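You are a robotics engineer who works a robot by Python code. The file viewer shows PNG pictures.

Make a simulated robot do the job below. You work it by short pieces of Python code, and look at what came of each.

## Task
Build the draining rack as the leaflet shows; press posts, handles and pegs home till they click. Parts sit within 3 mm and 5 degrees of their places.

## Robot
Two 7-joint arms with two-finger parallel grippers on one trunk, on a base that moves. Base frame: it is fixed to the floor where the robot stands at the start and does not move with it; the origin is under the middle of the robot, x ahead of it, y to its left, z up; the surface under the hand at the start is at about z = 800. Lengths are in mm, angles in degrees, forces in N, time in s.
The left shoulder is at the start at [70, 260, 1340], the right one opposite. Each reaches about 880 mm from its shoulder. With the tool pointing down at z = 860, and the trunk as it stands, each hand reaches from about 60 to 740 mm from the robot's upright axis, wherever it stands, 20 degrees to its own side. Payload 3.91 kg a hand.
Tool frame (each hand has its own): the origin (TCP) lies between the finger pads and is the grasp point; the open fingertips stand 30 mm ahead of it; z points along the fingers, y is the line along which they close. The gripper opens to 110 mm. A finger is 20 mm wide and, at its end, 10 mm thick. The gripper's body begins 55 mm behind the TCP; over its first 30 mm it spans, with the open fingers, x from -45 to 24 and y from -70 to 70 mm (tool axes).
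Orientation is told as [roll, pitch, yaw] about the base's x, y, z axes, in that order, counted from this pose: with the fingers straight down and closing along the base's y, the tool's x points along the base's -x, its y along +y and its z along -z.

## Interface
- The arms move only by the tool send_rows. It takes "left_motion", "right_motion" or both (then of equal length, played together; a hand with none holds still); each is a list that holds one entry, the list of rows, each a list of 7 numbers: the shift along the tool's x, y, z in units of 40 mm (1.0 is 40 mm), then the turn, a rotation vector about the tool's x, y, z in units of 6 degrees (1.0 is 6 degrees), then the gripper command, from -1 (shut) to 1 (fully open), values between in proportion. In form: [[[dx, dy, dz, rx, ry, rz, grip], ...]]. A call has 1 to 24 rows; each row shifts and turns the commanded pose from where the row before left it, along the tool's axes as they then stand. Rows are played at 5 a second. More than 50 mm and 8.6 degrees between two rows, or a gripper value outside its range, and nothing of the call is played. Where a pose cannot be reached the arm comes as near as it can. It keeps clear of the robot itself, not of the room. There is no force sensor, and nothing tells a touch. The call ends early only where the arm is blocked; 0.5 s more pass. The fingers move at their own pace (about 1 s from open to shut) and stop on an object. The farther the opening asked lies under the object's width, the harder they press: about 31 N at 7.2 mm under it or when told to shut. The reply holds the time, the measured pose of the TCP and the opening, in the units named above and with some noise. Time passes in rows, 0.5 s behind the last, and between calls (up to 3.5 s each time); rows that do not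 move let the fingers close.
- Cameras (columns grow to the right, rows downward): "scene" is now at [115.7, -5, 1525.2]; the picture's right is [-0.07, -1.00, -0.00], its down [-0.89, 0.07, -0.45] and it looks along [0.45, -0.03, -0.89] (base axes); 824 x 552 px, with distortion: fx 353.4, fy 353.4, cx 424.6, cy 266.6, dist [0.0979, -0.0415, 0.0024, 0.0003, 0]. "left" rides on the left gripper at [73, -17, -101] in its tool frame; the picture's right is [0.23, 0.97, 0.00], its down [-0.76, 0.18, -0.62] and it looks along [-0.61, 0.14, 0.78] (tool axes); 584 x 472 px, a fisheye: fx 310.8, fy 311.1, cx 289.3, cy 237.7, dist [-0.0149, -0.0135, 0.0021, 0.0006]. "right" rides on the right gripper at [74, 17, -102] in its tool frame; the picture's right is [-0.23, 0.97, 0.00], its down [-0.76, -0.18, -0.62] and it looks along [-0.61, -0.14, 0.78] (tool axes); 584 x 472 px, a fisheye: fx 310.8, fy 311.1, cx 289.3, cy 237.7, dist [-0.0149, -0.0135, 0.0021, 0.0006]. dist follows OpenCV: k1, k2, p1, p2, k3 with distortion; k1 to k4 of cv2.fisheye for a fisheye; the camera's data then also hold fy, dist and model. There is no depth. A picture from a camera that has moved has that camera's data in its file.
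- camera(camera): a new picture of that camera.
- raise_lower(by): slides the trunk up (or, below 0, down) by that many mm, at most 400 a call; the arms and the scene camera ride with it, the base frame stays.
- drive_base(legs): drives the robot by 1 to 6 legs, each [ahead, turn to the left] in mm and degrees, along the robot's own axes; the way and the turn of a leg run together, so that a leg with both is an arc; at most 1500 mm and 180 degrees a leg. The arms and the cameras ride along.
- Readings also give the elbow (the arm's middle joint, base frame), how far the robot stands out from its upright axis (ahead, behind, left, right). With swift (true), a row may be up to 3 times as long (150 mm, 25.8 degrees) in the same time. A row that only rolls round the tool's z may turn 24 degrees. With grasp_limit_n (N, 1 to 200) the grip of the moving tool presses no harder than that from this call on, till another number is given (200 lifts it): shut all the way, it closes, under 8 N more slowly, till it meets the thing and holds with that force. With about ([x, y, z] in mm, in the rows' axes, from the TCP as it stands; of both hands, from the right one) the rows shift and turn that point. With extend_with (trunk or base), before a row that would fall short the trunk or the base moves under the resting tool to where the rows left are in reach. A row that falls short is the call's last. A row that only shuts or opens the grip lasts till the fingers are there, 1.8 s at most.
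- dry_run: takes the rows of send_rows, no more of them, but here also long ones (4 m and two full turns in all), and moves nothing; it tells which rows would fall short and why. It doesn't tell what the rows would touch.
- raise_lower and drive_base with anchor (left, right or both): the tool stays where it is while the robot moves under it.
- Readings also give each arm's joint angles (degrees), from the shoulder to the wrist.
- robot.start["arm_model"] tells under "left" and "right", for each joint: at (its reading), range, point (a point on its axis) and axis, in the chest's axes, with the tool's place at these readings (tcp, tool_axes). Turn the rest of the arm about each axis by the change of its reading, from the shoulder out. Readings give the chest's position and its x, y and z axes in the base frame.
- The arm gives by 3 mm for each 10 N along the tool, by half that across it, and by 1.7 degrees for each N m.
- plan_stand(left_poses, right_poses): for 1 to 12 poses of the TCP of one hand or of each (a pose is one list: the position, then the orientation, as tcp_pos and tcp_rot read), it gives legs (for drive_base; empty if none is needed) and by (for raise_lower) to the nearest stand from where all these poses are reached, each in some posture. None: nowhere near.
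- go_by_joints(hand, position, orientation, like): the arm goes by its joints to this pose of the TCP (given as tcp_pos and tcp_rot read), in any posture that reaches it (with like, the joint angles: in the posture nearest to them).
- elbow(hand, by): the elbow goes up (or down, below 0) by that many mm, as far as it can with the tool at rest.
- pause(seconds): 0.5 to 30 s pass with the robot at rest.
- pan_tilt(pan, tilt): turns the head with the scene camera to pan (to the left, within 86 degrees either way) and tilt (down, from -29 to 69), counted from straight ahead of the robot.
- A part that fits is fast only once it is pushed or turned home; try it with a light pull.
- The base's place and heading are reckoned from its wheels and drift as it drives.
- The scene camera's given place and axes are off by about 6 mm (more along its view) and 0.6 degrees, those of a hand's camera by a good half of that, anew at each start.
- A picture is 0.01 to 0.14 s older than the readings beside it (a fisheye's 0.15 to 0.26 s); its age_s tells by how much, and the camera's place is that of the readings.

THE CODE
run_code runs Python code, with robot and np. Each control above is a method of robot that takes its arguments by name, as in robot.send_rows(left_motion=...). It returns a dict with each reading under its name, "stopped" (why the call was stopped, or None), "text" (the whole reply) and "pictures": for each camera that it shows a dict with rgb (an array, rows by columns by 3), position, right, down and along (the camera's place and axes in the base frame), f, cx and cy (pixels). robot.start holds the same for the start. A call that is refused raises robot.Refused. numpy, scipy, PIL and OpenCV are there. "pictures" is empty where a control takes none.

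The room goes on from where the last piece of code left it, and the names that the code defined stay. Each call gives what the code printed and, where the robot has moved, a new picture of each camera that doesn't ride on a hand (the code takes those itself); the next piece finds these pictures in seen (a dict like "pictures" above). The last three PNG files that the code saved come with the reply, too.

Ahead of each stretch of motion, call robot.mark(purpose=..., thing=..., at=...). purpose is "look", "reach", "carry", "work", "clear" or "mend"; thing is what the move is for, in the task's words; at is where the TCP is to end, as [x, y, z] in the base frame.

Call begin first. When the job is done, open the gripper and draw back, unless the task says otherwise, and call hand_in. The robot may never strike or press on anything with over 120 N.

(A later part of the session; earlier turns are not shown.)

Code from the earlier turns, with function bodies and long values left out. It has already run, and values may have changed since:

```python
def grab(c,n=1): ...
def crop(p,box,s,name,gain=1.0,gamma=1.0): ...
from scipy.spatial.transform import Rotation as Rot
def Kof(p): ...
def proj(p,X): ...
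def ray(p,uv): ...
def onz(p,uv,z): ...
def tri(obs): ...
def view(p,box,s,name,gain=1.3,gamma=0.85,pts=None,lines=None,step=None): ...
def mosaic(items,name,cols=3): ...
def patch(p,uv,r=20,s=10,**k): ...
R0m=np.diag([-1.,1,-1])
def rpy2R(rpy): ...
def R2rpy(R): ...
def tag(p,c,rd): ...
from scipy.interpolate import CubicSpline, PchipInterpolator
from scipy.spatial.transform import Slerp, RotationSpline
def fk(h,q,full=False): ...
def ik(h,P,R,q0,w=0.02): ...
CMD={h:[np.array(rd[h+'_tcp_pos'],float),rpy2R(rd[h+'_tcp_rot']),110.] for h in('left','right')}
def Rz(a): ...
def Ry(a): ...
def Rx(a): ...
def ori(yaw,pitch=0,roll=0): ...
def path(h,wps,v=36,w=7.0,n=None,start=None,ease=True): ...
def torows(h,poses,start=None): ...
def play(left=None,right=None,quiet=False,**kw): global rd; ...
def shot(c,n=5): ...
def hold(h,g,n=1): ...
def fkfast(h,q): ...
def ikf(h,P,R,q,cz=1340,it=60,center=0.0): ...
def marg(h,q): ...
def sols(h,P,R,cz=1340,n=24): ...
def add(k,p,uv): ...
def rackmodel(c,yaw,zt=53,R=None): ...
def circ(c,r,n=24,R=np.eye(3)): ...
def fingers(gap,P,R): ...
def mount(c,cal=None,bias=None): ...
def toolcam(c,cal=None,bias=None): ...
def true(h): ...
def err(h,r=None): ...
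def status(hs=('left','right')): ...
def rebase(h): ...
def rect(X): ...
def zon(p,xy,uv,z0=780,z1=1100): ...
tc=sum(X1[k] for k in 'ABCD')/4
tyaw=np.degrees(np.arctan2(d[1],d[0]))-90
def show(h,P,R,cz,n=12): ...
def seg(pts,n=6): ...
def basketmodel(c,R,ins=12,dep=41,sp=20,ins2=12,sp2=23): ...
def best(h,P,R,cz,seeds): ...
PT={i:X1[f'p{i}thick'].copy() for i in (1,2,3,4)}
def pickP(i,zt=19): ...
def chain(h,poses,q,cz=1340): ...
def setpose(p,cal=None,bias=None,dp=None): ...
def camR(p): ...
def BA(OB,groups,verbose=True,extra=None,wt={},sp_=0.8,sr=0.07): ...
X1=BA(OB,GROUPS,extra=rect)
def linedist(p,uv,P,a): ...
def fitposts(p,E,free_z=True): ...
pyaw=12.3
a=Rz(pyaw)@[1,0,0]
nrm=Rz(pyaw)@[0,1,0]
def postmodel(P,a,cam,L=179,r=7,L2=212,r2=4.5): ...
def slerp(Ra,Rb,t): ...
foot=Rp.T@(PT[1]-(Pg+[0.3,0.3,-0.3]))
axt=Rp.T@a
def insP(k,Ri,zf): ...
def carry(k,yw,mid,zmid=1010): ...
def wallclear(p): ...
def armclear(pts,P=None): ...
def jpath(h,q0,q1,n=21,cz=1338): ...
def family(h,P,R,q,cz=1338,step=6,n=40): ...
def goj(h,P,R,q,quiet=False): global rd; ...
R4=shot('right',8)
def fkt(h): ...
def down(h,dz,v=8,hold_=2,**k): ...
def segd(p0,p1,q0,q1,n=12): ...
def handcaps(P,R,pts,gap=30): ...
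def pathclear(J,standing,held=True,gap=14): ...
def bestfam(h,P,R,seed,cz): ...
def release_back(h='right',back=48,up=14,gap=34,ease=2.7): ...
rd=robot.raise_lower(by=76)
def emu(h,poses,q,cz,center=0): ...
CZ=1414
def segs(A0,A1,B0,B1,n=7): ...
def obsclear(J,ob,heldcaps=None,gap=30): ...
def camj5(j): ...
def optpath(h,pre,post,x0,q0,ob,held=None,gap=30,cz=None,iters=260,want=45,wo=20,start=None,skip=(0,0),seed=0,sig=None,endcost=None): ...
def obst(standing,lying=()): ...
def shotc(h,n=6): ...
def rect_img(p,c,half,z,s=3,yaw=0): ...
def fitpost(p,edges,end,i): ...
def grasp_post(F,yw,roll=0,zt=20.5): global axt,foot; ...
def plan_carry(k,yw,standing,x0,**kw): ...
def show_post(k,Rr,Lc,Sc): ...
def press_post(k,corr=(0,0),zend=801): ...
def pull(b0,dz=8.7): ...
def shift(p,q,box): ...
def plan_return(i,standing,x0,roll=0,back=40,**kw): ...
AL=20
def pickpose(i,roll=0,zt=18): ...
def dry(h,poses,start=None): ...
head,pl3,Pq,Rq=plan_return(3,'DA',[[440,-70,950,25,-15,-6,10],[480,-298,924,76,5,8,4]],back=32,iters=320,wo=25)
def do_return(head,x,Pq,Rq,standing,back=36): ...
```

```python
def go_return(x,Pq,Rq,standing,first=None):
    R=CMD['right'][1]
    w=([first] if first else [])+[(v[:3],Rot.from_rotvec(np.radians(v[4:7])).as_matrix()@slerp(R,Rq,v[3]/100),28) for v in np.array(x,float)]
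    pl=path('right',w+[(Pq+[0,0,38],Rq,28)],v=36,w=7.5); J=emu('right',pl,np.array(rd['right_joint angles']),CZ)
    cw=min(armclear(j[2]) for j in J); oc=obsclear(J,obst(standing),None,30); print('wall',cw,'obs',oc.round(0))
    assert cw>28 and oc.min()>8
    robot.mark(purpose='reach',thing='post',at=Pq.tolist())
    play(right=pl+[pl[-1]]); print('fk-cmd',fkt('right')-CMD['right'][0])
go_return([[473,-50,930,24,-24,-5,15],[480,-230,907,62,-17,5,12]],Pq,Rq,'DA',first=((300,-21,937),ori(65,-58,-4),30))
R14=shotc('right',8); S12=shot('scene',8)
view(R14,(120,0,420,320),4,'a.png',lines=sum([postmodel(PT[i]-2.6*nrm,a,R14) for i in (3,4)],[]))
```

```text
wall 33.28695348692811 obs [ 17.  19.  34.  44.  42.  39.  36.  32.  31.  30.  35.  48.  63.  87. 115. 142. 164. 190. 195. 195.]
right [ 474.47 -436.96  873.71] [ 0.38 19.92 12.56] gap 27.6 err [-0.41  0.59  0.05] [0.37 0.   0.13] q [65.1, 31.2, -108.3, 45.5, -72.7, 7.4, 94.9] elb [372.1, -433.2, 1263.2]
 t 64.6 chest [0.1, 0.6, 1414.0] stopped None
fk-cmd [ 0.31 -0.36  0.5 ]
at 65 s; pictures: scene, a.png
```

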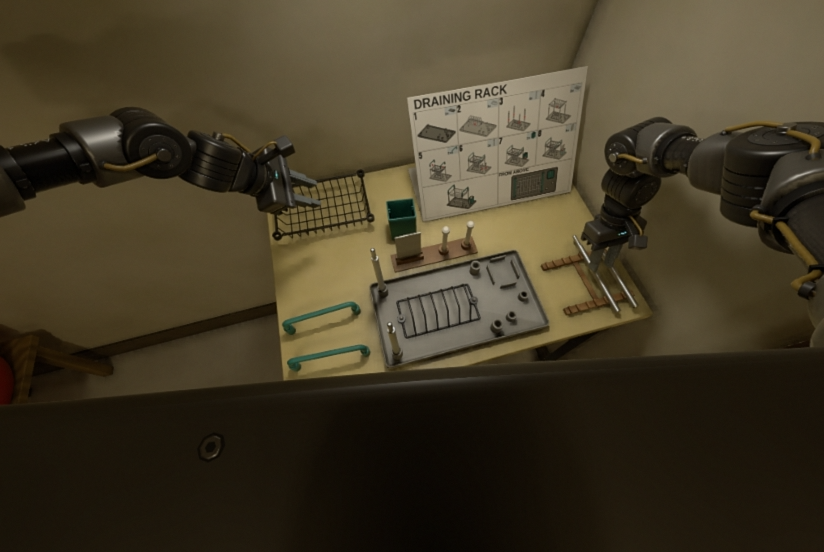

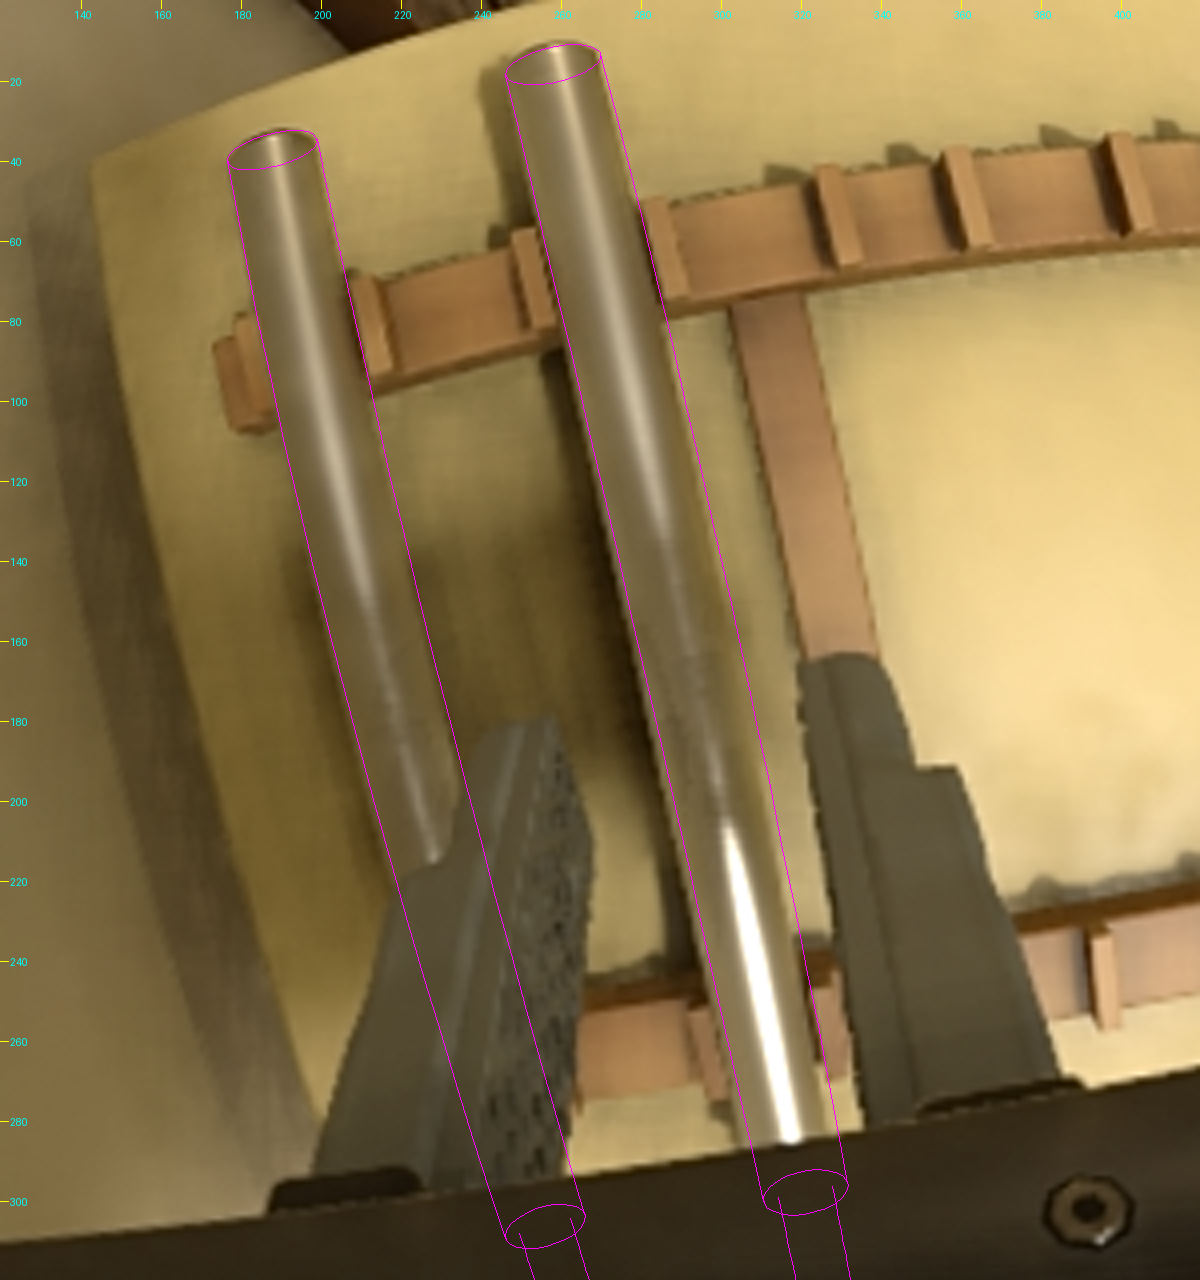

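```python
def grasp_post(F,yw,roll=0,zt=20.5):
    global foot,axt
    aa=Rz(yw)@[1,0,0]; Rq=Rz(yw)@Rx(-roll)@Ry(AL)@R0m; Pq=F+aa*105-Rq[:,2]*zt
    foot=Rq.T@(F-Pq); axt=Rq.T@aa; print(Pq,foot,axt); return Pq,Rq
F3=PT[3]-2.6*nrm-0.3*a
Pq,Rq=grasp_post(F3,11.85,zt=20.8)
play(right=path('right',[(Pq,Rq,26)],v=16)+[[Pq,Rq,0]]*2); print('fk-cmd',fkt('right')-CMD['right'][0])
R15=shotc('right',6)
view(R15,(160,0,420,320),3.5,'a.png',lines=postmodel(F3,Rq@axt,R15))
for k in 'CB':
    for yw in (-15,0,15,30,45,60,75,90):
        Ri_=ori(yw,AL-90); fam=family('right',insP(k,Ri_,860),Ri_,[10,25,-40,120,-10,-30,25],cz=CZ,step=10)
        print(k,yw,' '.join(f'{q[0]:.0f}/{q[2]:.0f}:{armclear(p):.0f}' for q,p in fam[::2]))
```

```text
[ 474.71 -438.5   835.47] [98.67 -0.   56.71] [-0.94 -0.   -0.34]
right [ 473.87 -436.75  836.42] [-0.06 19.78 11.96] gap 12.9 err [-0.84  1.75  0.95] [-0.01 -0.22  0.13] q [60.7, 24.6, -111.7, 31.3, -68.9, 12.6, 90.3] elb [374.2, -390.3, 1229.6]
 t 66.5 chest [1.1, 0.2, 1414.7] stopped None
fk-cmd [0.49 1.67 1.53]
C -15 8/-66:204 0/-54:238 -6/-42:279 -11/-30:303 -15/-19:329
C 0 21/-91:98 13/-77:113 5/-63:139 -3/-50:175 -9/-38:220 -14/-26:273 -17/-14:304 -18/-3:331
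C 15 44/-124:63 35/-110:36 26/-95:29 17/-81:40 9/-66:61 1/-52:91 -6/-39:131 -11/-26:181 -15/-15:236 -16/-3:281 -16/9:285
C 30 58/-142:46 51/-128:28 43/-114:-2 34/-99:-17 24/-84:-11 15/-69:3 7/-55:26 -1/-41:58 -6/-28:99 -10/-15:149 -12/-4:203 -11/8:211 -9/20:214 -5/32:217
C 45 64/-146:23 58/-132:5 50/-117:-12 41/-103:-37 32/-88:-40 23/-73:-30 14/-58:-13 7/-44:12 1/-30:45 -3/-17:86 -5/-5:133 -5/6:164 -3/18:165 0/30:166
C 60 67/-141:7 60/-127:-7 53/-113:-16 44/-98:-39 36/-84:-47 27/-69:-38 20/-55:-22 13/-41:0 8/-28:30 5/-15:66 4/-3:106 5/9:119 7/21:118
C 75 70/-143:14 65/-130:-0 59/-116:-8 52/-102:-11 45/-88:-26 37/-74:-33 30/-61:-26 25/-47:-10 20/-34:13 17/-22:41 15/-9:73 15/3:82
C 90 71/-143:31 68/-131:19 64/-120:10 59/-107:7 53/-95:7 48/-83:12 43/-70:14 38/-58:20 35/-46:33 32/-34:51
B -15 -18/-61:217 -25/-49:255 -31/-38:290 -36/-27:315 -40/-17:341
B 0 -9/-76:112 -17/-63:137 -25/-50:171 -31/-38:214 -36/-27:264 -40/-16:299 -41/-5:327 -41/5:334
B 15 9/-101:26 -0/-87:32 -9/-73:47 -18/-59:70 -26/-46:103 -32/-33:145 -36/-21:196 -39/-10:251 -39/1:274 -38/12:275 -35/23:276
B 30 34/-134:-18 26/-120:-28 17/-105:-30 7/-90:-25 -3/-75:-14 -12/-61:3 -21/-47:28 -27/-33:63 -32/-21:108 -35/-9:160 -35/2:201 -34/12:201 -31/23:202 -27/35:202 -21/47:203
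B 45 47/-145:-37 40/-130:-60 31/-116:-65 21/-101:-64 11/-86:-58 1/-71:-48 -9/-56:-32 -17/-41:-9 -23/-28:23 -27/-15:64 -29/-4:113 -29/7:137 -27/17:137 -23/28:136
B 60 54/-141:-54 46/-127:-81 37/-112:-83 27/-97:-80 16/-81:-75 6/-66:-65 -3/-51:-51 -11/-37:-29 -17/-24:1 -20/-11:39 -21/-0:84 -20/10:87 -17/21:85
B 75 63/-145:-36 56/-131:-63 48/-116:-88 38/-101:-87 28/-86:-83 18/-71:-76 9/-56:-64 1/-42:-46 -5/-28:-22 -9/-16:10 -10/-4:49 -10/7:71
B 90 68/-142:-32 61/-128:-41 53/-114:-64 45/-100:-83 36/-85:-79 27/-70:-71 19/-56:-59 12/-42:-41 7/-29:-17 3/-17:14
at 67 s; pictures: scene, a.png
```

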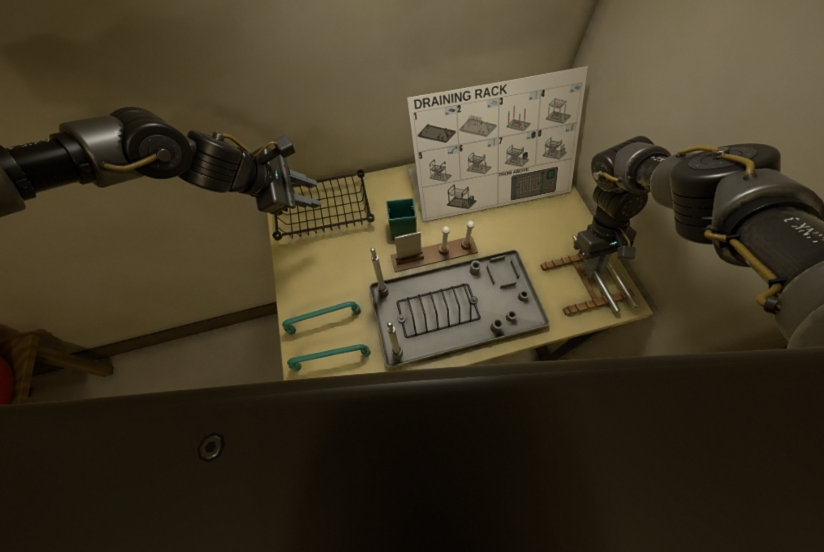

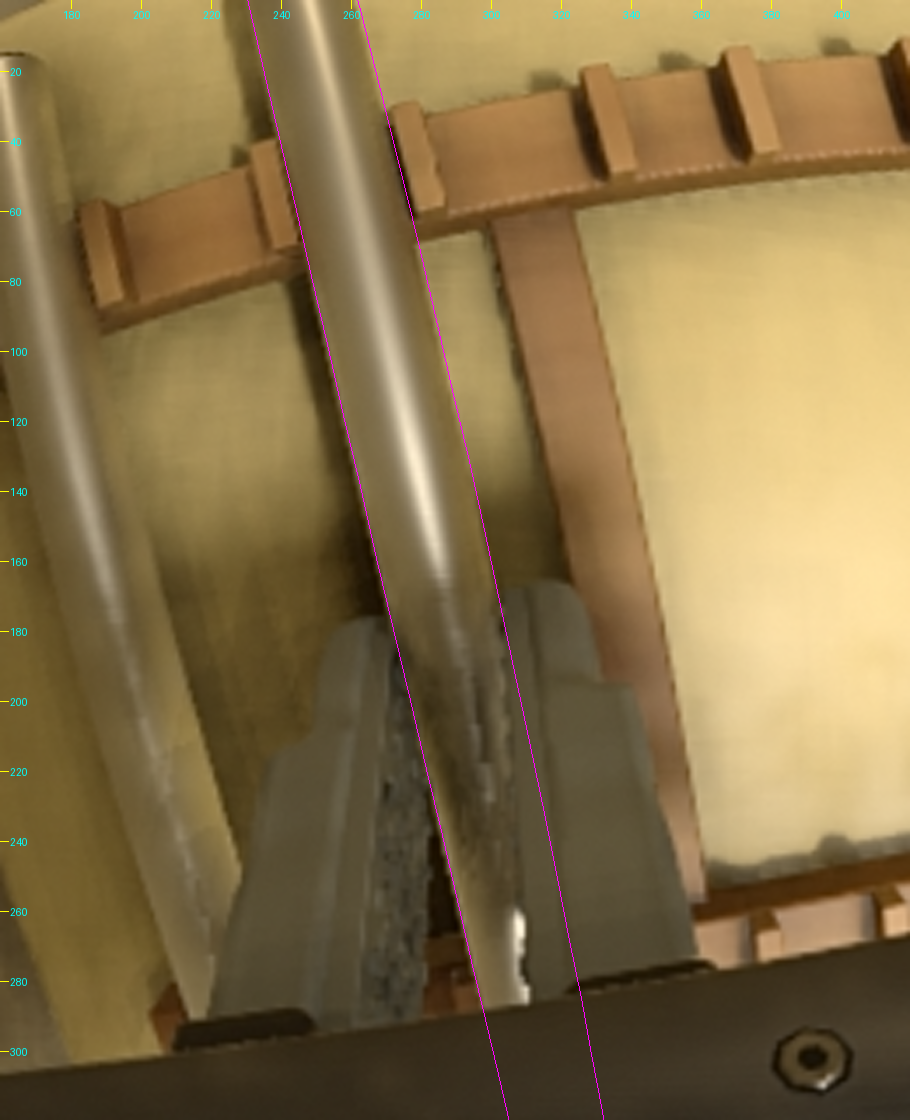

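```python
foot=Rq.T@(F3-(Pq+[0,0,0.9]))
def plan_carry(k,yw,standing,x0,**kw):
    P0,R0_,_=CMD['right']; Ri=ori(yw,AL-90); Ph=insP(k,Ri,847)
    held=[(foot,foot+axt*212,7)]
    ob=[o for o in obst(standing) if np.linalg.norm(o[0][:2]-X1[k][:2])>1]
    def endc(j):
        Je=emu('right',[(Ph-[0,0,z],Ri,0) for z in(23,46)],j[3],CZ); return max(0,40-armclear(Je[-1][2]))+max(0,8-marg('right',Je[-1][3]))
    pl,J,x=optpath('right',[(P0+[-2,0,32],R0_,0)],[(Ph+[0,0,26],Ri,0),(Ph,Ri,0)],x0,np.array(rd['right_joint angles']),ob,held,gap=14,skip=(2,0),endcost=endc,**kw)
    for j in J[::2]: print(j[0].round(0),R2rpy(j[1]).round(0),j[3].round(0),j[2][3].round(0),round(armclear(j[2])),'foot',(j[0]+j[1]@foot).round(0))
    Je=emu('right',[(Ph-[0,0,z],Ri,0) for z in(15,30,46)],J[-1][3],CZ); print('press',Je[-1][3].round(0),round(armclear(Je[-1][2])),obsclear(Je,ob,None,14).round(0))
    dry('right',pl+[[Ph-[0,0,46],Ri,0]])
    return pl,Ri,Ph
plC,Ri,Ph=plan_carry('C',15,'DA',[[520,-330,910,15,0,0,-10],[510,-170,990,60,0,0,-10]],iters=400)
```

```text
35.6 {'n': 21, 'wall': 42, 'obs': 20, 'marg': 8, 'e': np.float64(0.0), 'cj': 148, 'dq': 28, 'qend': array([  40.,   32., -119.,  103.,   75.,  -41.,   38.])} [[531.0, -283.0, 906.0, 18.0, 2.0, 12.0, 0.0], [535.0, -115.0, 998.0, 67.0, 11.0, -10.0, -0.0]]
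[ 474. -438.  849.] [ 0. 20. 12.] [  62.   28. -109.   37.  -71.   10.   92.] [ 373. -409. 1242.] 55 foot [ 364. -462.  829.]
[ 488. -405.  885.] [ 2. 18. 12.] [  66.   31. -104.   49.  -74.    5.   98.] [ 377. -428. 1268.] 60 foot [ 379. -427.  861.]
[ 514. -343.  895.] [ 3. 16. 13.] [  67.   25. -102.   48.  -75.    5.  102.] [ 395. -392. 1269.] 91 foot [ 406. -364.  867.]
[ 531. -279.  907.] [ 5. 13. 13.] [ 68.  21. -99.  51. -75.   3. 108.] [ 405. -370. 1273.] 111 foot [ 424. -300.  874.]
[ 533. -231.  928.] [ 6. -1. 12.] [ 66.  29. -92.  76. -67. -12. 121.] [ 385. -418. 1273.] 68 foot [ 436. -246.  870.]
[ 534. -185.  954.] [  7. -15.  11.] [ 64.  32. -90.  92. -59. -27. 128.] [ 373. -436. 1268.] 53 foot [ 454. -193.  874.]
[ 535. -146.  978.] [  9. -29.   9.] [ 61.  34. -90. 102. -47. -42. 127.] [ 362. -444. 1255.] 48 foot [ 475. -146.  880.]
[ 535. -121.  994.] [ 12. -43.   6.] [ 57.  35. -94. 109. -20. -54. 108.] [ 341. -454. 1233.] 42 foot [ 500. -112.  886.]
[ 528. -120.  997.] [ 13. -57.   4.] [  52.   35. -108.  109.   33.  -56.   70.] [ 323. -451. 1206.] 48 foot [ 519. -108.  884.]
[ 476. -157.  987.] [  2. -68.  13.] [  42.   34. -118.  110.   75.  -44.   35.] [ 281. -447. 1160.] 47 foot [ 493. -151.  875.]
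[ 475. -158.  959.] [  0. -70.  15.] [  40.   32. -119.  103.   75.  -41.   38.] [ 273. -437. 1147.] 53 foot [ 495. -153.  847.]
press [  37.   29. -119.   93.   71.  -37.   46.] 65 [46. 31. 15.]
every row is in reach
at 67 s; pictures: scene
```

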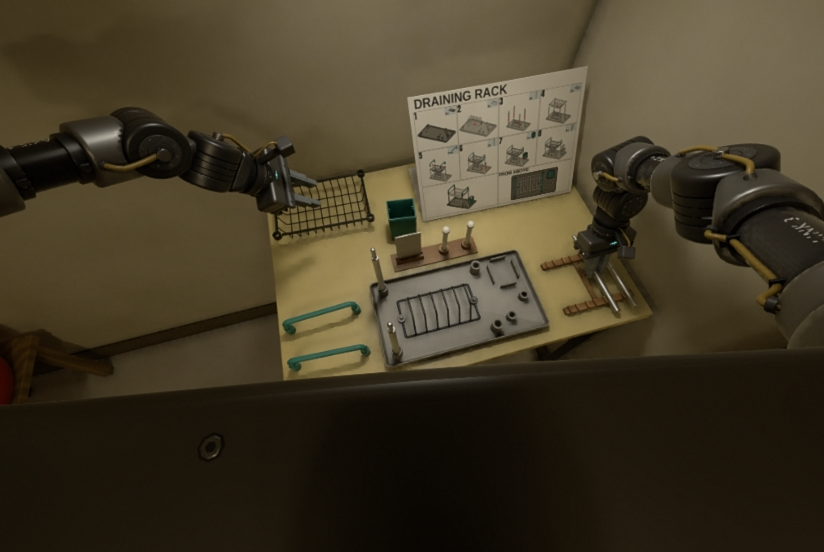

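```python
def jsearch(k,standing,yaws,lifts,zf=872,top=8):
    P0,R0_,_=CMD['right']; held=[(foot,foot+axt*212,7)]; ob=[o for o in obst(standing) if np.linalg.norm(o[0][:2]-X1[k][:2])>1]; res=[]
    for lift in lifts:
        lp=path('right',[(P0+[-2,0,30],R0_,0)]+([(P0+lift[:3],Ry(lift[3])@R0_,0)] if lift is not None else []),v=30); Jl=emu('right',lp,np.array(rd['right_joint angles']),CZ); q0=Jl[-1][3]
        cl=min(armclear(j[2]) for j in Jl)
        for yw in yaws:
            Ri_=ori(yw,AL-90); Pt=insP(k,Ri_,zf)
            for q,p in family('right',Pt,Ri_,[10,25,-40,120,-10,-30,25],cz=CZ,step=12):
                if marg('right',q)<7 or armclear(p)<30: continue
                J=jpath('right',q0,q,17,CZ); cw=min(cl,min(armclear(j[2]) for j in J)); oc=obsclear(J,ob,held,14).min()
                fz=min((j[0]+j[1]@foot)[2] for j in J); dev=max(np.linalg.norm(np.cross(j[0]-J[0][0],(Pt-J[0][0])/np.linalg.norm(Pt-J[0][0]))) for j in J)
                Je=emu('right',[(insP(k,Ri_,z),Ri_,0) for z in(847,825,801)],q,CZ); oe=obsclear(Je,ob,None,14).min(); ce=armclear(Je[-1][2])
                res.append((min(cw-15,ce-15,oc*1.3,oe*2,fz-815,40)-dev/25,lift,yw,q,round(cw),round(oc),round(oe),round(fz),round(dev),round(marg('right',Je[-1][3]))))
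    res.sort(key=lambda r:-r[0])
    for r_ in res[:top]: print(round(r_[0]),r_[1],r_[2],r_[3].round(0),'wall,obs,obs_end,footz,dev,marg',r_[4:])
    return res
res=jsearch('C','DA',(10,17,25,35,45),[np.array([0,10,60,0.]),np.array([15,50,90,-5.]),np.array([20,80,130,-10.])])
```

```text
0 [15. 50. 90. -5.] 45 [ -2.  -1.  22. 102. -70. -24.  10.] wall,obs,obs_end,footz,dev,marg (30, 2, 41, 854, 69, 19)
-3 [15. 50. 90. -5.] 35 [ -4. -13.  30. 106. -68. -31.   2.] wall,obs,obs_end,footz,dev,marg (30, 0, 30, 858, 67, 11)
-4 [ 20.  80. 130. -10.] 45 [ -4.   4.  15. 103. -63. -21.  12.] wall,obs,obs_end,footz,dev,marg (13, 20, 41, 872, 39, 26)
-4 [ 20.  80. 130. -10.] 45 [ -4.   9.   8. 104. -56. -18.  15.] wall,obs,obs_end,footz,dev,marg (13, 11, 41, 872, 40, 31)
-4 [ 20.  80. 130. -10.] 35 [ -9.   3.   9. 108. -47. -24.  10.] wall,obs,obs_end,footz,dev,marg (13, 6, 30, 870, 43, 25)
-4 [ 20.  80. 130. -10.] 45 [ -5.  15.   1. 105. -49. -16.  18.] wall,obs,obs_end,footz,dev,marg (13, 3, 41, 864, 48, 36)
-4 [ 20.  80. 130. -10.] 35 [-10.   8.   2. 109. -40. -22.  13.] wall,obs,obs_end,footz,dev,marg (13, 1, 30, 861, 51, 30)
-4 [ 20.  80. 130. -10.] 45 [ -2.  -1.  22. 102. -70. -24.  10.] wall,obs,obs_end,footz,dev,marg (13, 32, 41, 872, 58, 19)
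at 67 s; pictures: none, as the robot has not moved
```

```python
def retime(h,pl,q0=None,start=None,dqm=10,v=36,w=7.5):
    q0=np.array(rd[h+'_joint angles']) if q0 is None else q0; W=[start or CMD[h]]+pl; n=len(W)
    fp=PchipInterpolator(np.arange(n),np.array([x[0] for x in W])); fr=Slerp(np.arange(n),Rot.from_matrix([x[1] for x in W])); G=[x[2] for x in W]
    u=np.linspace(0,n-1,4*(n-1)+1); fine=[[fp(x),fr(x).as_matrix(),float(np.interp(x,np.arange(n),G))] for x in u]
    J=emu(h,fine[1:],q0,CZ); Q=np.array([q0]+[j[3] for j in J]); dl=np.maximum(np.abs(np.diff(Q,axis=0)).max(1)/dqm,0.25)
    L=np.r_[0,np.cumsum(dl)]; N=int(np.ceil(L[-1]-1e-6)); uu=np.clip(np.interp(np.arange(1,N+1)/N*L[-1],L,u),0,n-1)
    return [[fp(x),fr(x).as_matrix(),float(np.interp(x,np.arange(n),G))] for x in uu]
plC,Ri,Ph=plan_carry('C',22,'DA',[[531,-283,906,18,2,12,0],[530,-115,1000,67,11,-10,0]],iters=400,wo=25,seed=1)
plr=retime('right',plC); J=emu('right',plr,np.array(rd['right_joint angles']),CZ); print(len(plC),len(plr),[round(armclear(j[2])) for j in J],obsclear(J,obst('DA'),[(foot,foot+axt*212,7)],14).round(0))
```

```text
35.7 {'n': 22, 'wall': 44, 'obs': 26, 'marg': 8, 'e': np.float64(0.0), 'cj': 148, 'dq': 32, 'qend': array([  51.,   31., -135.,  103.,   75.,  -40.,   48.])} [[511.0, -248.0, 926.0, 21.0, 6.0, 13.0, 20.0], [490.0, -144.0, 939.0, 80.0, -10.0, 1.0, -0.0]]
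[ 474. -438.  849.] [ 0. 20. 12.] [  62.   27. -109.   37.  -71.   10.   92.] [ 374. -409. 1241.] 55 foot [ 364. -462.  829.]
[ 480. -409.  893.] [ 4. 18. 18.] [  67.   34. -104.   55.  -74.    4.   95.] [ 371. -444. 1275.] 46 foot [ 373. -440.  868.]
[ 495. -345.  910.] [ 7. 15. 25.] [  68.   30. -102.   60.  -75.    4.   97.] [ 385. -426. 1282.] 61 foot [ 391. -384.  882.]
[ 508. -279.  922.] [10. 13. 30.] [  69.   25. -101.   62.  -76.    4.   98.] [ 400. -395. 1284.] 87 foot [ 409. -326.  888.]
[ 511. -229.  929.] [ 9.  4. 33.] [ 68.  27. -97.  74. -70.  -4. 103.] [ 395. -405. 1282.] 79 foot [ 420. -277.  879.]
[ 508. -197.  931.] [ 4. -9. 30.] [ 65.  31. -95.  89. -61. -21. 112.] [ 378. -429. 1270.] 59 foot [ 429. -238.  859.]
[ 503. -169.  933.] [ -1. -22.  28.] [ 61.  33. -96. 100. -50. -39. 113.] [ 361. -440. 1251.] 51 foot [ 442. -204.  843.]
[ 497. -151.  935.] [ -6. -35.  28.] [  56.   35. -100.  106.  -26.  -56.  100.] [ 339. -451. 1227.] 45 foot [ 457. -179.  832.]
[ 490. -144.  940.] [-12. -48.  29.] [  57.   32. -122.  108.   31.  -63.   68.] [ 340. -440. 1217.] 56 foot [ 475. -166.  829.]
[ 479. -156.  972.] [ -6. -62.  26.] [  56.   32. -134.  110.   68.  -51.   48.] [ 332. -441. 1208.] 56 foot [ 485. -159.  858.]
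[ 476. -161.  970.] [  0. -70.  22.] [  51.   32. -135.  105.   76.  -40.   46.] [ 316. -442. 1190.] 59 foot [ 495. -153.  858.]
press [  47.   29. -135.   92.   72.  -37.   56.] 80 [46. 31. 16.]
every row is in reach
22 28 [55, 54, 46, 50, 60, 72, 86, 97, 81, 68, 60, 55, 52, 49, 46, 44, 44, 45, 46, 50, 55, 58, 59, 59, 55, 52, 58, 62] [127. 134. 134. 130. 122. 114.  79.  45.  37.  30.  26.  29.  29.  33.  28.  24.  21.  17.  13.  10.   7.   4.   3.   6.  17.  29.  15.   4.]
at 67 s; pictures: scene
```

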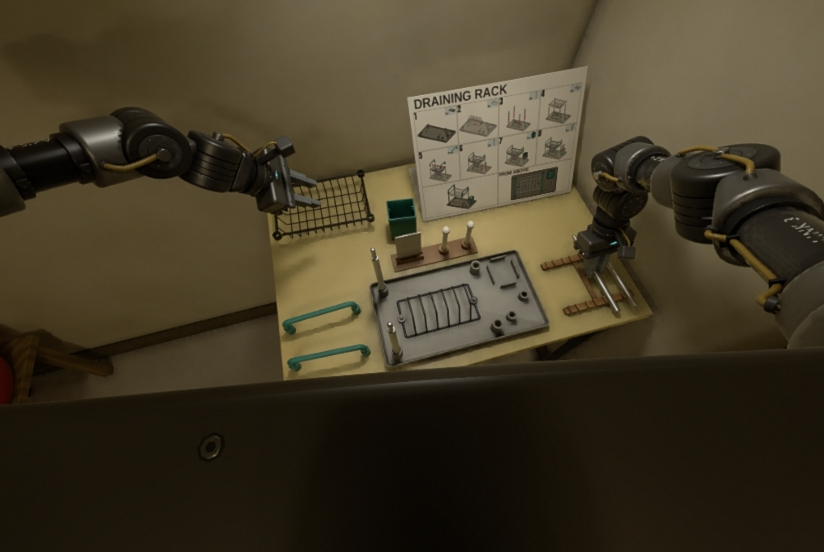

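```python
def plan_carry(k,yw,standing,x0,**kw):
    P0,R0_,_=CMD['right']; Ri=ori(yw,AL-90); Ph=insP(k,Ri,847)
    held=[(foot,foot+axt*212,7)]
    ob=obst(standing)+[(np.r_[X1[j][:2],806],np.r_[X1[j][:2],818],11) for j in 'EF']+[(np.r_[tc[:2],815]+Rz(tyaw)@[dx,-215,0],np.r_[tc[:2],815]+Rz(tyaw)@[dx,-100,0],12) for dx in(-80,-40,0,40,80)]
    ob0=[o for o in obst(standing) if np.linalg.norm(o[0][:2]-X1[k][:2])>1]
    def endc(j):
        Je=emu('right',[(Ph-[0,0,z],Ri,0) for z in(23,46)],j[3],CZ); return max(0,40-armclear(Je[-1][2]))+max(0,8-marg('right',Je[-1][3]))
    pl,J,x=optpath('right',[(P0+[-2,0,32],R0_,0)],[(Ph+[0,0,26],Ri,0),(Ph,Ri,0)],x0,np.array(rd['right_joint angles']),ob,held,gap=14,skip=(2,2),endcost=endc,**kw)
    pl=retime('right',pl); J=emu('right',pl,np.array(rd['right_joint angles']),CZ)
    for j in J[::2]: print(j[0].round(0),R2rpy(j[1]).round(0),j[3].round(0),j[2][3].round(0),round(armclear(j[2])),'foot',(j[0]+j[1]@foot).round(0))
    print(len(pl),obsclear(J,ob,held,14).round(0))
    Je=emu('right',[(Ph-[0,0,z],Ri,0) for z in(15,30,46)],J[-1][3],CZ); print('press',Je[-1][3].round(0),round(armclear(Je[-1][2])),obsclear(Je,ob0,None,14).round(0))
    dry('right',pl+[[Ph-[0,0,46],Ri,0]])
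    return pl,Ri,Ph
plC,Ri,Ph=plan_carry('C',22,'DA',[[511,-248,935,21,6,13,15],[500,-135,990,78,-5,1,0]],iters=400,wo=25,seed=2)
```

```text
32.8 {'n': 21, 'wall': 47, 'obs': 25, 'marg': 8, 'e': np.float64(0.0), 'cj': 151, 'dq': 28, 'qend': array([  51.,   31., -135.,  103.,   75.,  -40.,   48.])} [[514.0, -297.0, 907.0, 23.0, -3.0, 14.0, 7.0], [526.0, -128.0, 978.0, 73.0, 8.0, 1.0, -13.0]]
[ 474. -438.  849.] [ 0. 20. 12.] [  62.   27. -109.   37.  -71.   10.   92.] [ 374. -408. 1241.] 55 foot [ 364. -462.  828.]
[ 482. -412.  885.] [ 1. 18. 15.] [  66.   33. -104.   53.  -74.    3.   98.] [ 372. -439. 1270.] 50 foot [ 374. -440.  860.]
[ 502. -349.  897.] [ 2. 15. 18.] [  67.   29. -102.   57.  -74.    0.  102.] [ 387. -414. 1274.] 71 foot [ 397. -382.  867.]
[ 515. -289.  910.] [ 2. 10. 20.] [ 68.  27. -99.  65. -73.  -4. 109.] [ 394. -404. 1277.] 80 foot [ 414. -323.  871.]
[ 520. -238.  928.] [ 3. -2. 16.] [ 67.  31. -95.  82. -66. -16. 122.] [ 381. -429. 1276.] 59 foot [ 427. -262.  867.]
[ 523. -190.  947.] [  4. -16.  12.] [ 64.  32. -93.  94. -59. -30. 130.] [ 372. -437. 1267.] 52 foot [ 444. -202.  865.]
[ 525. -152.  964.] [  7. -29.   6.] [ 61.  33. -92. 103. -48. -46. 131.] [ 363. -438. 1251.] 53 foot [ 466. -151.  866.]
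[ 526. -133.  973.] [ 11. -39.   1.] [ 58.  34. -95. 107. -29. -57. 122.] [ 349. -444. 1235.] 50 foot [ 484. -124.  868.]
[ 526. -129.  977.] [ 13. -44.  -3.] [  57.   34. -101.  108.   -9.  -61.  111.] [ 344. -448. 1230.] 47 foot [ 495. -114.  868.]
[ 524. -130.  979.] [ 14. -48.  -2.] [  59.   34. -111.  109.   10.  -62.   98.] [ 346. -448. 1234.] 47 foot [ 501. -115.  868.]
[ 519. -133.  981.] [ 13. -52.  -0.] [  60.   33. -119.  109.   30.  -61.   86.] [ 349. -445. 1235.] 49 foot [ 503. -120.  869.]
[ 506. -141.  982.] [ 12. -57.   4.] [  59.   33. -127.  110.   49.  -58.   71.] [ 345. -443. 1228.] 52 foot [ 499. -130.  869.]
[ 486. -154.  984.] [  8. -64.  11.] [  55.   33. -132.  110.   68.  -50.   52.] [ 330. -445. 1208.] 53 foot [ 491. -145.  871.]
[ 476. -161.  970.] [  0. -70.  22.] [  51.   32. -134.  105.   75.  -40.   46.] [ 314. -443. 1188.] 58 foot [ 495. -153.  858.]
28 [126. 132. 119.  96.  73.  55.  51.  41.  32.  32.  32.  25.  25.  26.  28.  31.  32.  34.  35.  37.  37.  35.  32.  30.  29.  30.  15.   4.]
press [  46.   29. -134.   92.   72.  -37.   56.] 78 [46. 31. 16.]
every row is in reach
at 67 s; pictures: scene
```

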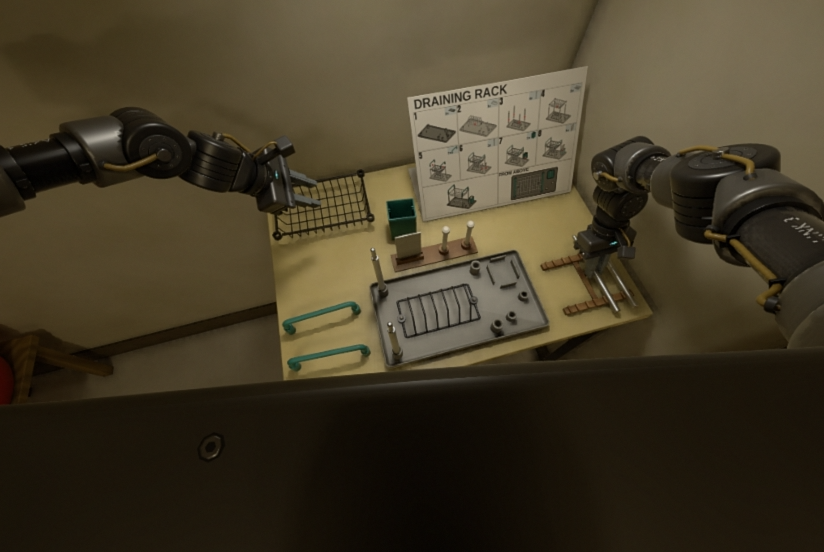

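```python
plC,Ri,Ph=plan_carry('C',16,'DA',[[514,-297,907,23,-3,14,7],[526,-128,980,73,8,1,-10]],iters=250,wo=25,seed=3)
J=emu('right',plC,np.array(rd['right_joint angles']),CZ,center=6); cw=min(armclear(j[2]) for j in J); print('wall if it shuns joint limits',cw,J[-1][3].round(0))
assert cw>20 and min((p+R@foot)[2] for p,R,g in plC[4:-2])>855
robot.mark(purpose='carry',thing='post',at=insP('C',Ri,806.5).tolist())
play(right=plC+[plC[-1]]*2); print('fk-cmd',fkt('right')-CMD['right'][0])
R16=shotc('right',8); L14=shot('left',8); S13=shot('scene',10)
show_post('C',R16,None,S13)
u=proj(L14,X1['C'])[0]; F=R16['tp']+R16['tR']@foot
view(L14,(u[0]-35,0,u[0]+45,50),14,'b.png',lines=postmodel(F,np.array([0,0,1.]),L14)+[proj(L14,circ(X1['C'],12))])
```

```text
38.5 {'n': 21, 'wall': 37, 'obs': 26, 'marg': 8, 'e': np.float64(0.0), 'cj': 148, 'dq': 26, 'qend': array([  42.,   32., -121.,  103.,   75.,  -41.,   39.])} [[501.0, -255.0, 919.0, 35.0, 1.0, 21.0, 8.0], [527.0, -133.0, 978.0, 74.0, 13.0, -1.0, -9.0]]
[ 474. -438.  849.] [ 0. 20. 12.] [  62.   27. -109.   37.  -71.   10.   92.] [ 374. -408. 1241.] 55 foot [ 364. -462.  828.]
[ 476. -415.  887.] [ 2. 17. 14.] [  65.   35. -103.   56.  -73.    3.   98.] [ 365. -451. 1272.] 40 foot [ 368. -440.  861.]
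[ 486. -348.  902.] [ 5. 14. 17.] [ 66.  34. -99.  65. -73.  -1. 105.] [ 372. -444. 1276.] 45 foot [ 380. -375.  869.]
[ 496. -281.  912.] [ 7. 10. 20.] [ 67.  30. -97.  70. -73.  -3. 111.] [ 383. -423. 1274.] 64 foot [ 393. -310.  874.]
[ 505. -231.  929.] [ 8.  1. 18.] [ 66.  32. -93.  82. -67. -11. 119.] [ 377. -433. 1273.] 56 foot [ 409. -253.  873.]
[ 513. -192.  945.] [  9. -13.  12.] [ 63.  34. -91.  94. -58. -25. 126.] [ 364. -448. 1264.] 43 foot [ 430. -202.  868.]
[ 521. -160.  960.] [ 11. -26.   6.] [ 59.  35. -90. 102. -47. -40. 127.] [ 351. -454. 1248.] 40 foot [ 455. -157.  867.]
[ 525. -141.  971.] [ 14. -36.   0.] [ 55.  36. -91. 107. -28. -52. 118.] [ 334. -460. 1228.] 38 foot [ 479. -127.  868.]
[ 526. -135.  976.] [ 17. -43.  -4.] [ 53.  37. -95. 108.  -9. -57. 106.] [ 323. -462. 1217.] 37 foot [ 493. -116.  869.]
[ 526. -134.  978.] [ 19. -47.  -7.] [  52.   37. -101.  109.   10.  -58.   94.] [ 319. -461. 1210.] 40 foot [ 502. -112.  869.]
[ 522. -136.  980.] [ 18. -52.  -6.] [  51.   36. -108.  109.   30.  -58.   80.] [ 318. -456. 1204.] 44 foot [ 507. -116.  869.]
[ 508. -142.  982.] [ 16. -57.  -2.] [  50.   35. -114.  110.   49.  -56.   63.] [ 312. -453. 1194.] 49 foot [ 502. -127.  870.]
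[ 486. -153.  984.] [ 10. -64.   5.] [  46.   34. -118.  110.   68.  -50.   45.] [ 295. -449. 1174.] 51 foot [ 493. -143.  871.]
[ 475. -159.  970.] [  0. -70.  16.] [  42.   33. -120.  106.   75.  -41.   37.] [ 279. -443. 1155.] 50 foot [ 495. -153.  858.]
28 [126. 133. 120.  95.  73.  55.  50.  41.  38.  38.  34.  32.  29.  26.  27.  28.  30.  32.  33.  33.  35.  38.  34.  31.  29.  29.  15.   4.]
press [  38.   30. -121.   93.   71.  -37.   48.] 65 [46. 31. 15.]
every row is in reach
wall if it shuns joint limits 20.704546802424474 [ 24.  36. -92. 105.  57. -33.  32.]
right [ 474.26 -158.5   957.4 ] [ -0.34 -70.02  16.55] gap 12.9 err [-0.71  0.02 -1.71] [-0.11 -0.05  0.23] q [35.7, 34.2, -111.3, 104.0, 68.6, -37.5, 36.7] elb [252.4, -447.1, 1137.6]
 t 73.3 chest [-0.2, -0.0, 1414.9] stopped None
fk-cmd [-0.6  -0.32  0.31]
foot [ 494.63 -152.88  847.  ] socket [ 494.63 -152.88  836.18] axis [  0.   0. 100.]
at 73 s; pictures: scene, a.png, c.png, b.png
```

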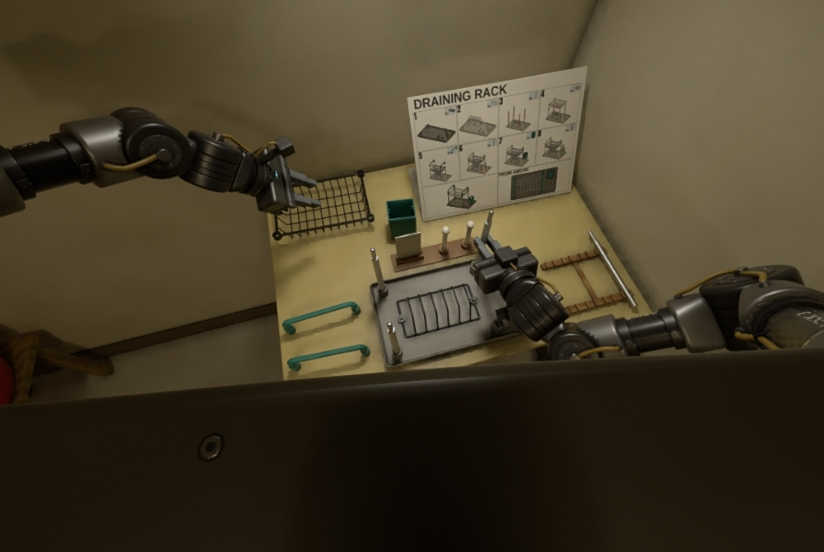

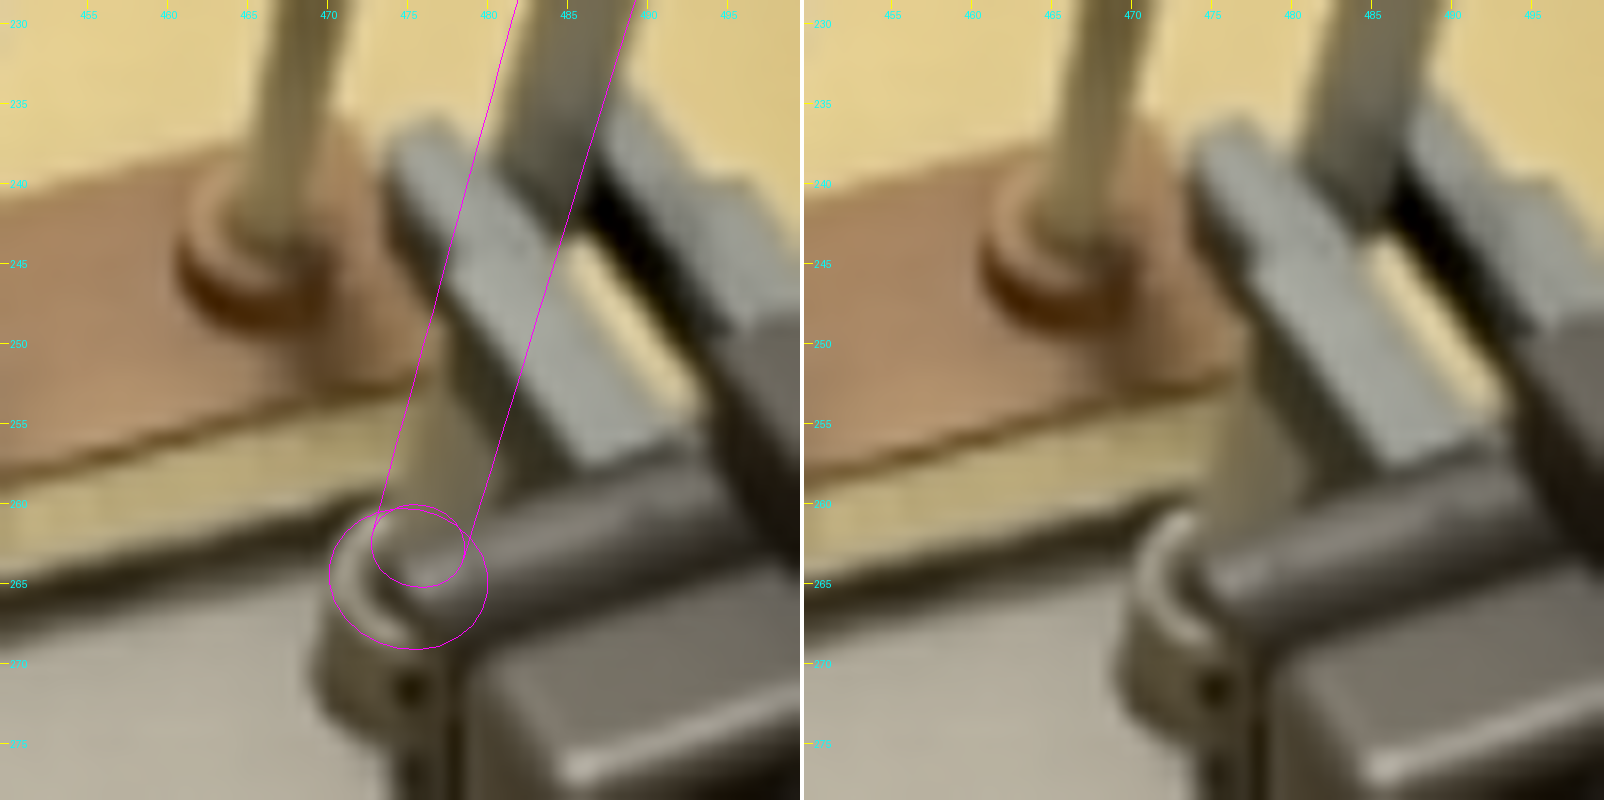

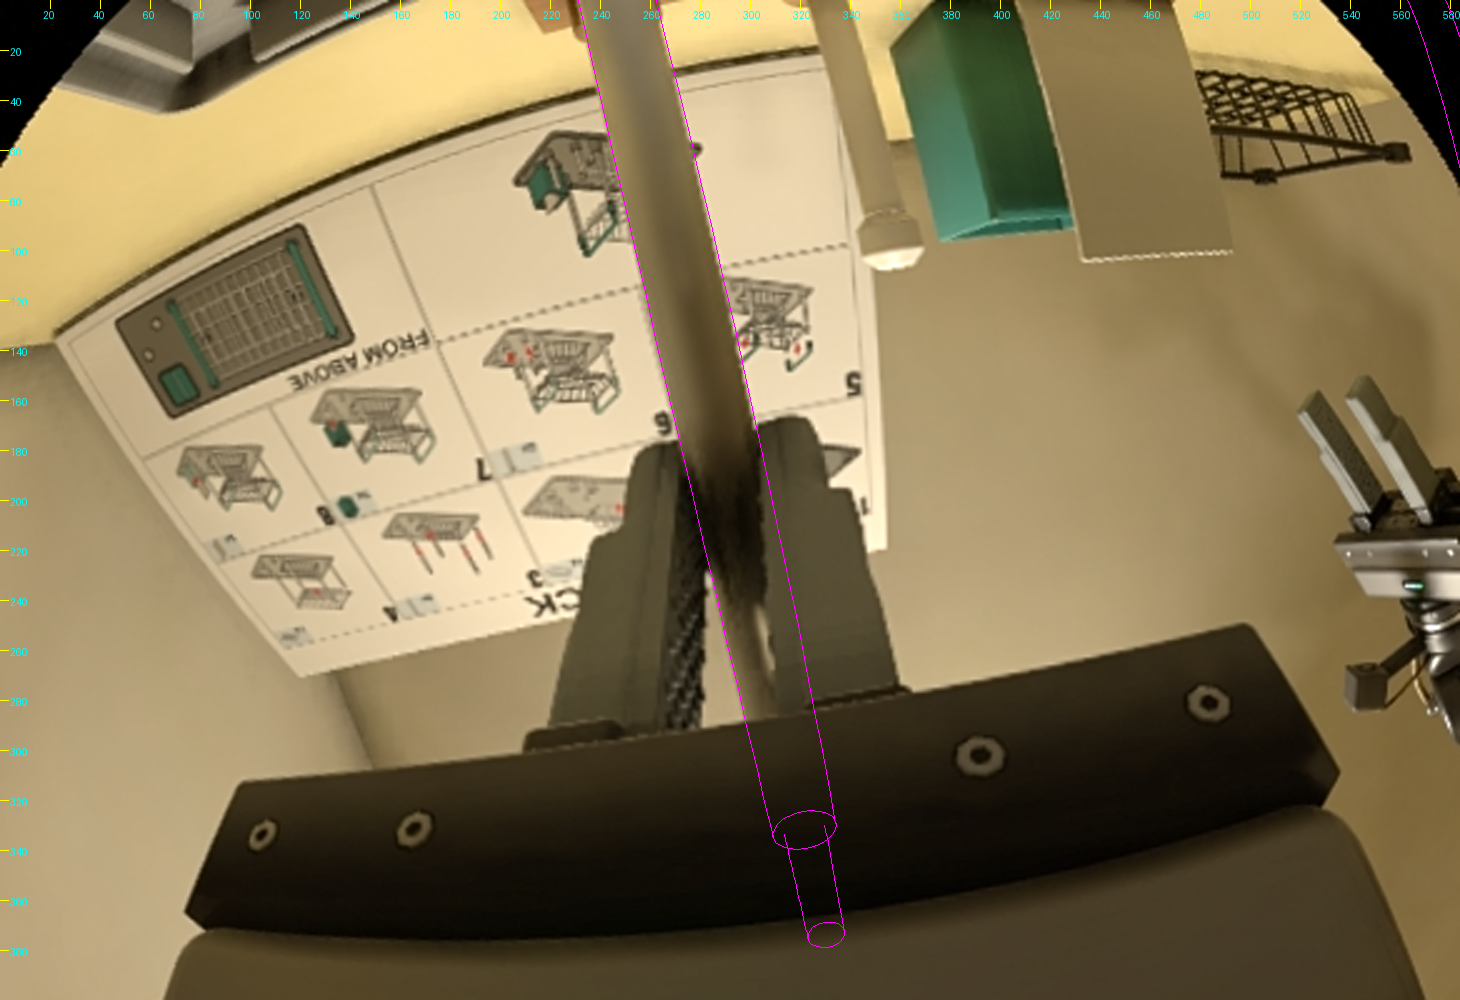

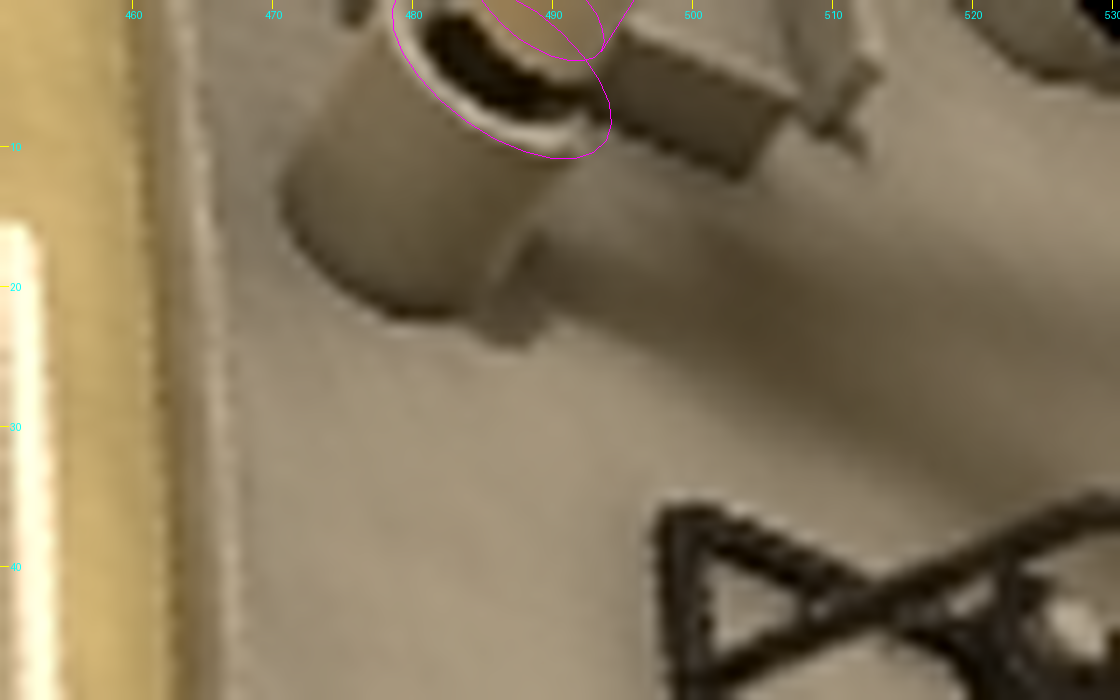

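```python
RL=shotc('right',16)
BL,BR,TR,TL=np.array([668,-38,799.]),np.array([718,-448,799.]),None,None
def leaf(p,box,s=10,rot=180):
    return view(p,box,s,None,gain=1.15,gamma=1.3,step=1000).rotate(rot,expand=True)
mosaic([leaf(RL,(35,80,150,175),7),leaf(RL,(195,40,290,115),8),leaf(RL,(60,145,185,215),6),leaf(R4,(45,222,145,295),1)],'a.png',2)
b0=press_post('C',(0.6,1.2))
R17=shotc('right',10); L15=shot('left',4)
view(R17,(0,0,400,300),4,'b.png',lines=[proj(R17,circ(X1['C'],12))])
```

```text
right [ 474.01 -155.67  918.71] [ -0.44 -70.59  16.37] gap 12.9 err [-1.57  1.65  5.6 ] [ 0.02 -0.61 -0.05] q [32.7, 31.5, -110.3, 94.1, 65.7, -33.3, 43.2] elb [243.5, -434.0, 1124.5]
 t 75.5 chest [-1.5, 0.6, 1414.2] stopped None
give [1.51 0.72 4.24]
at 75 s; pictures: scene, a.png, b.png
```

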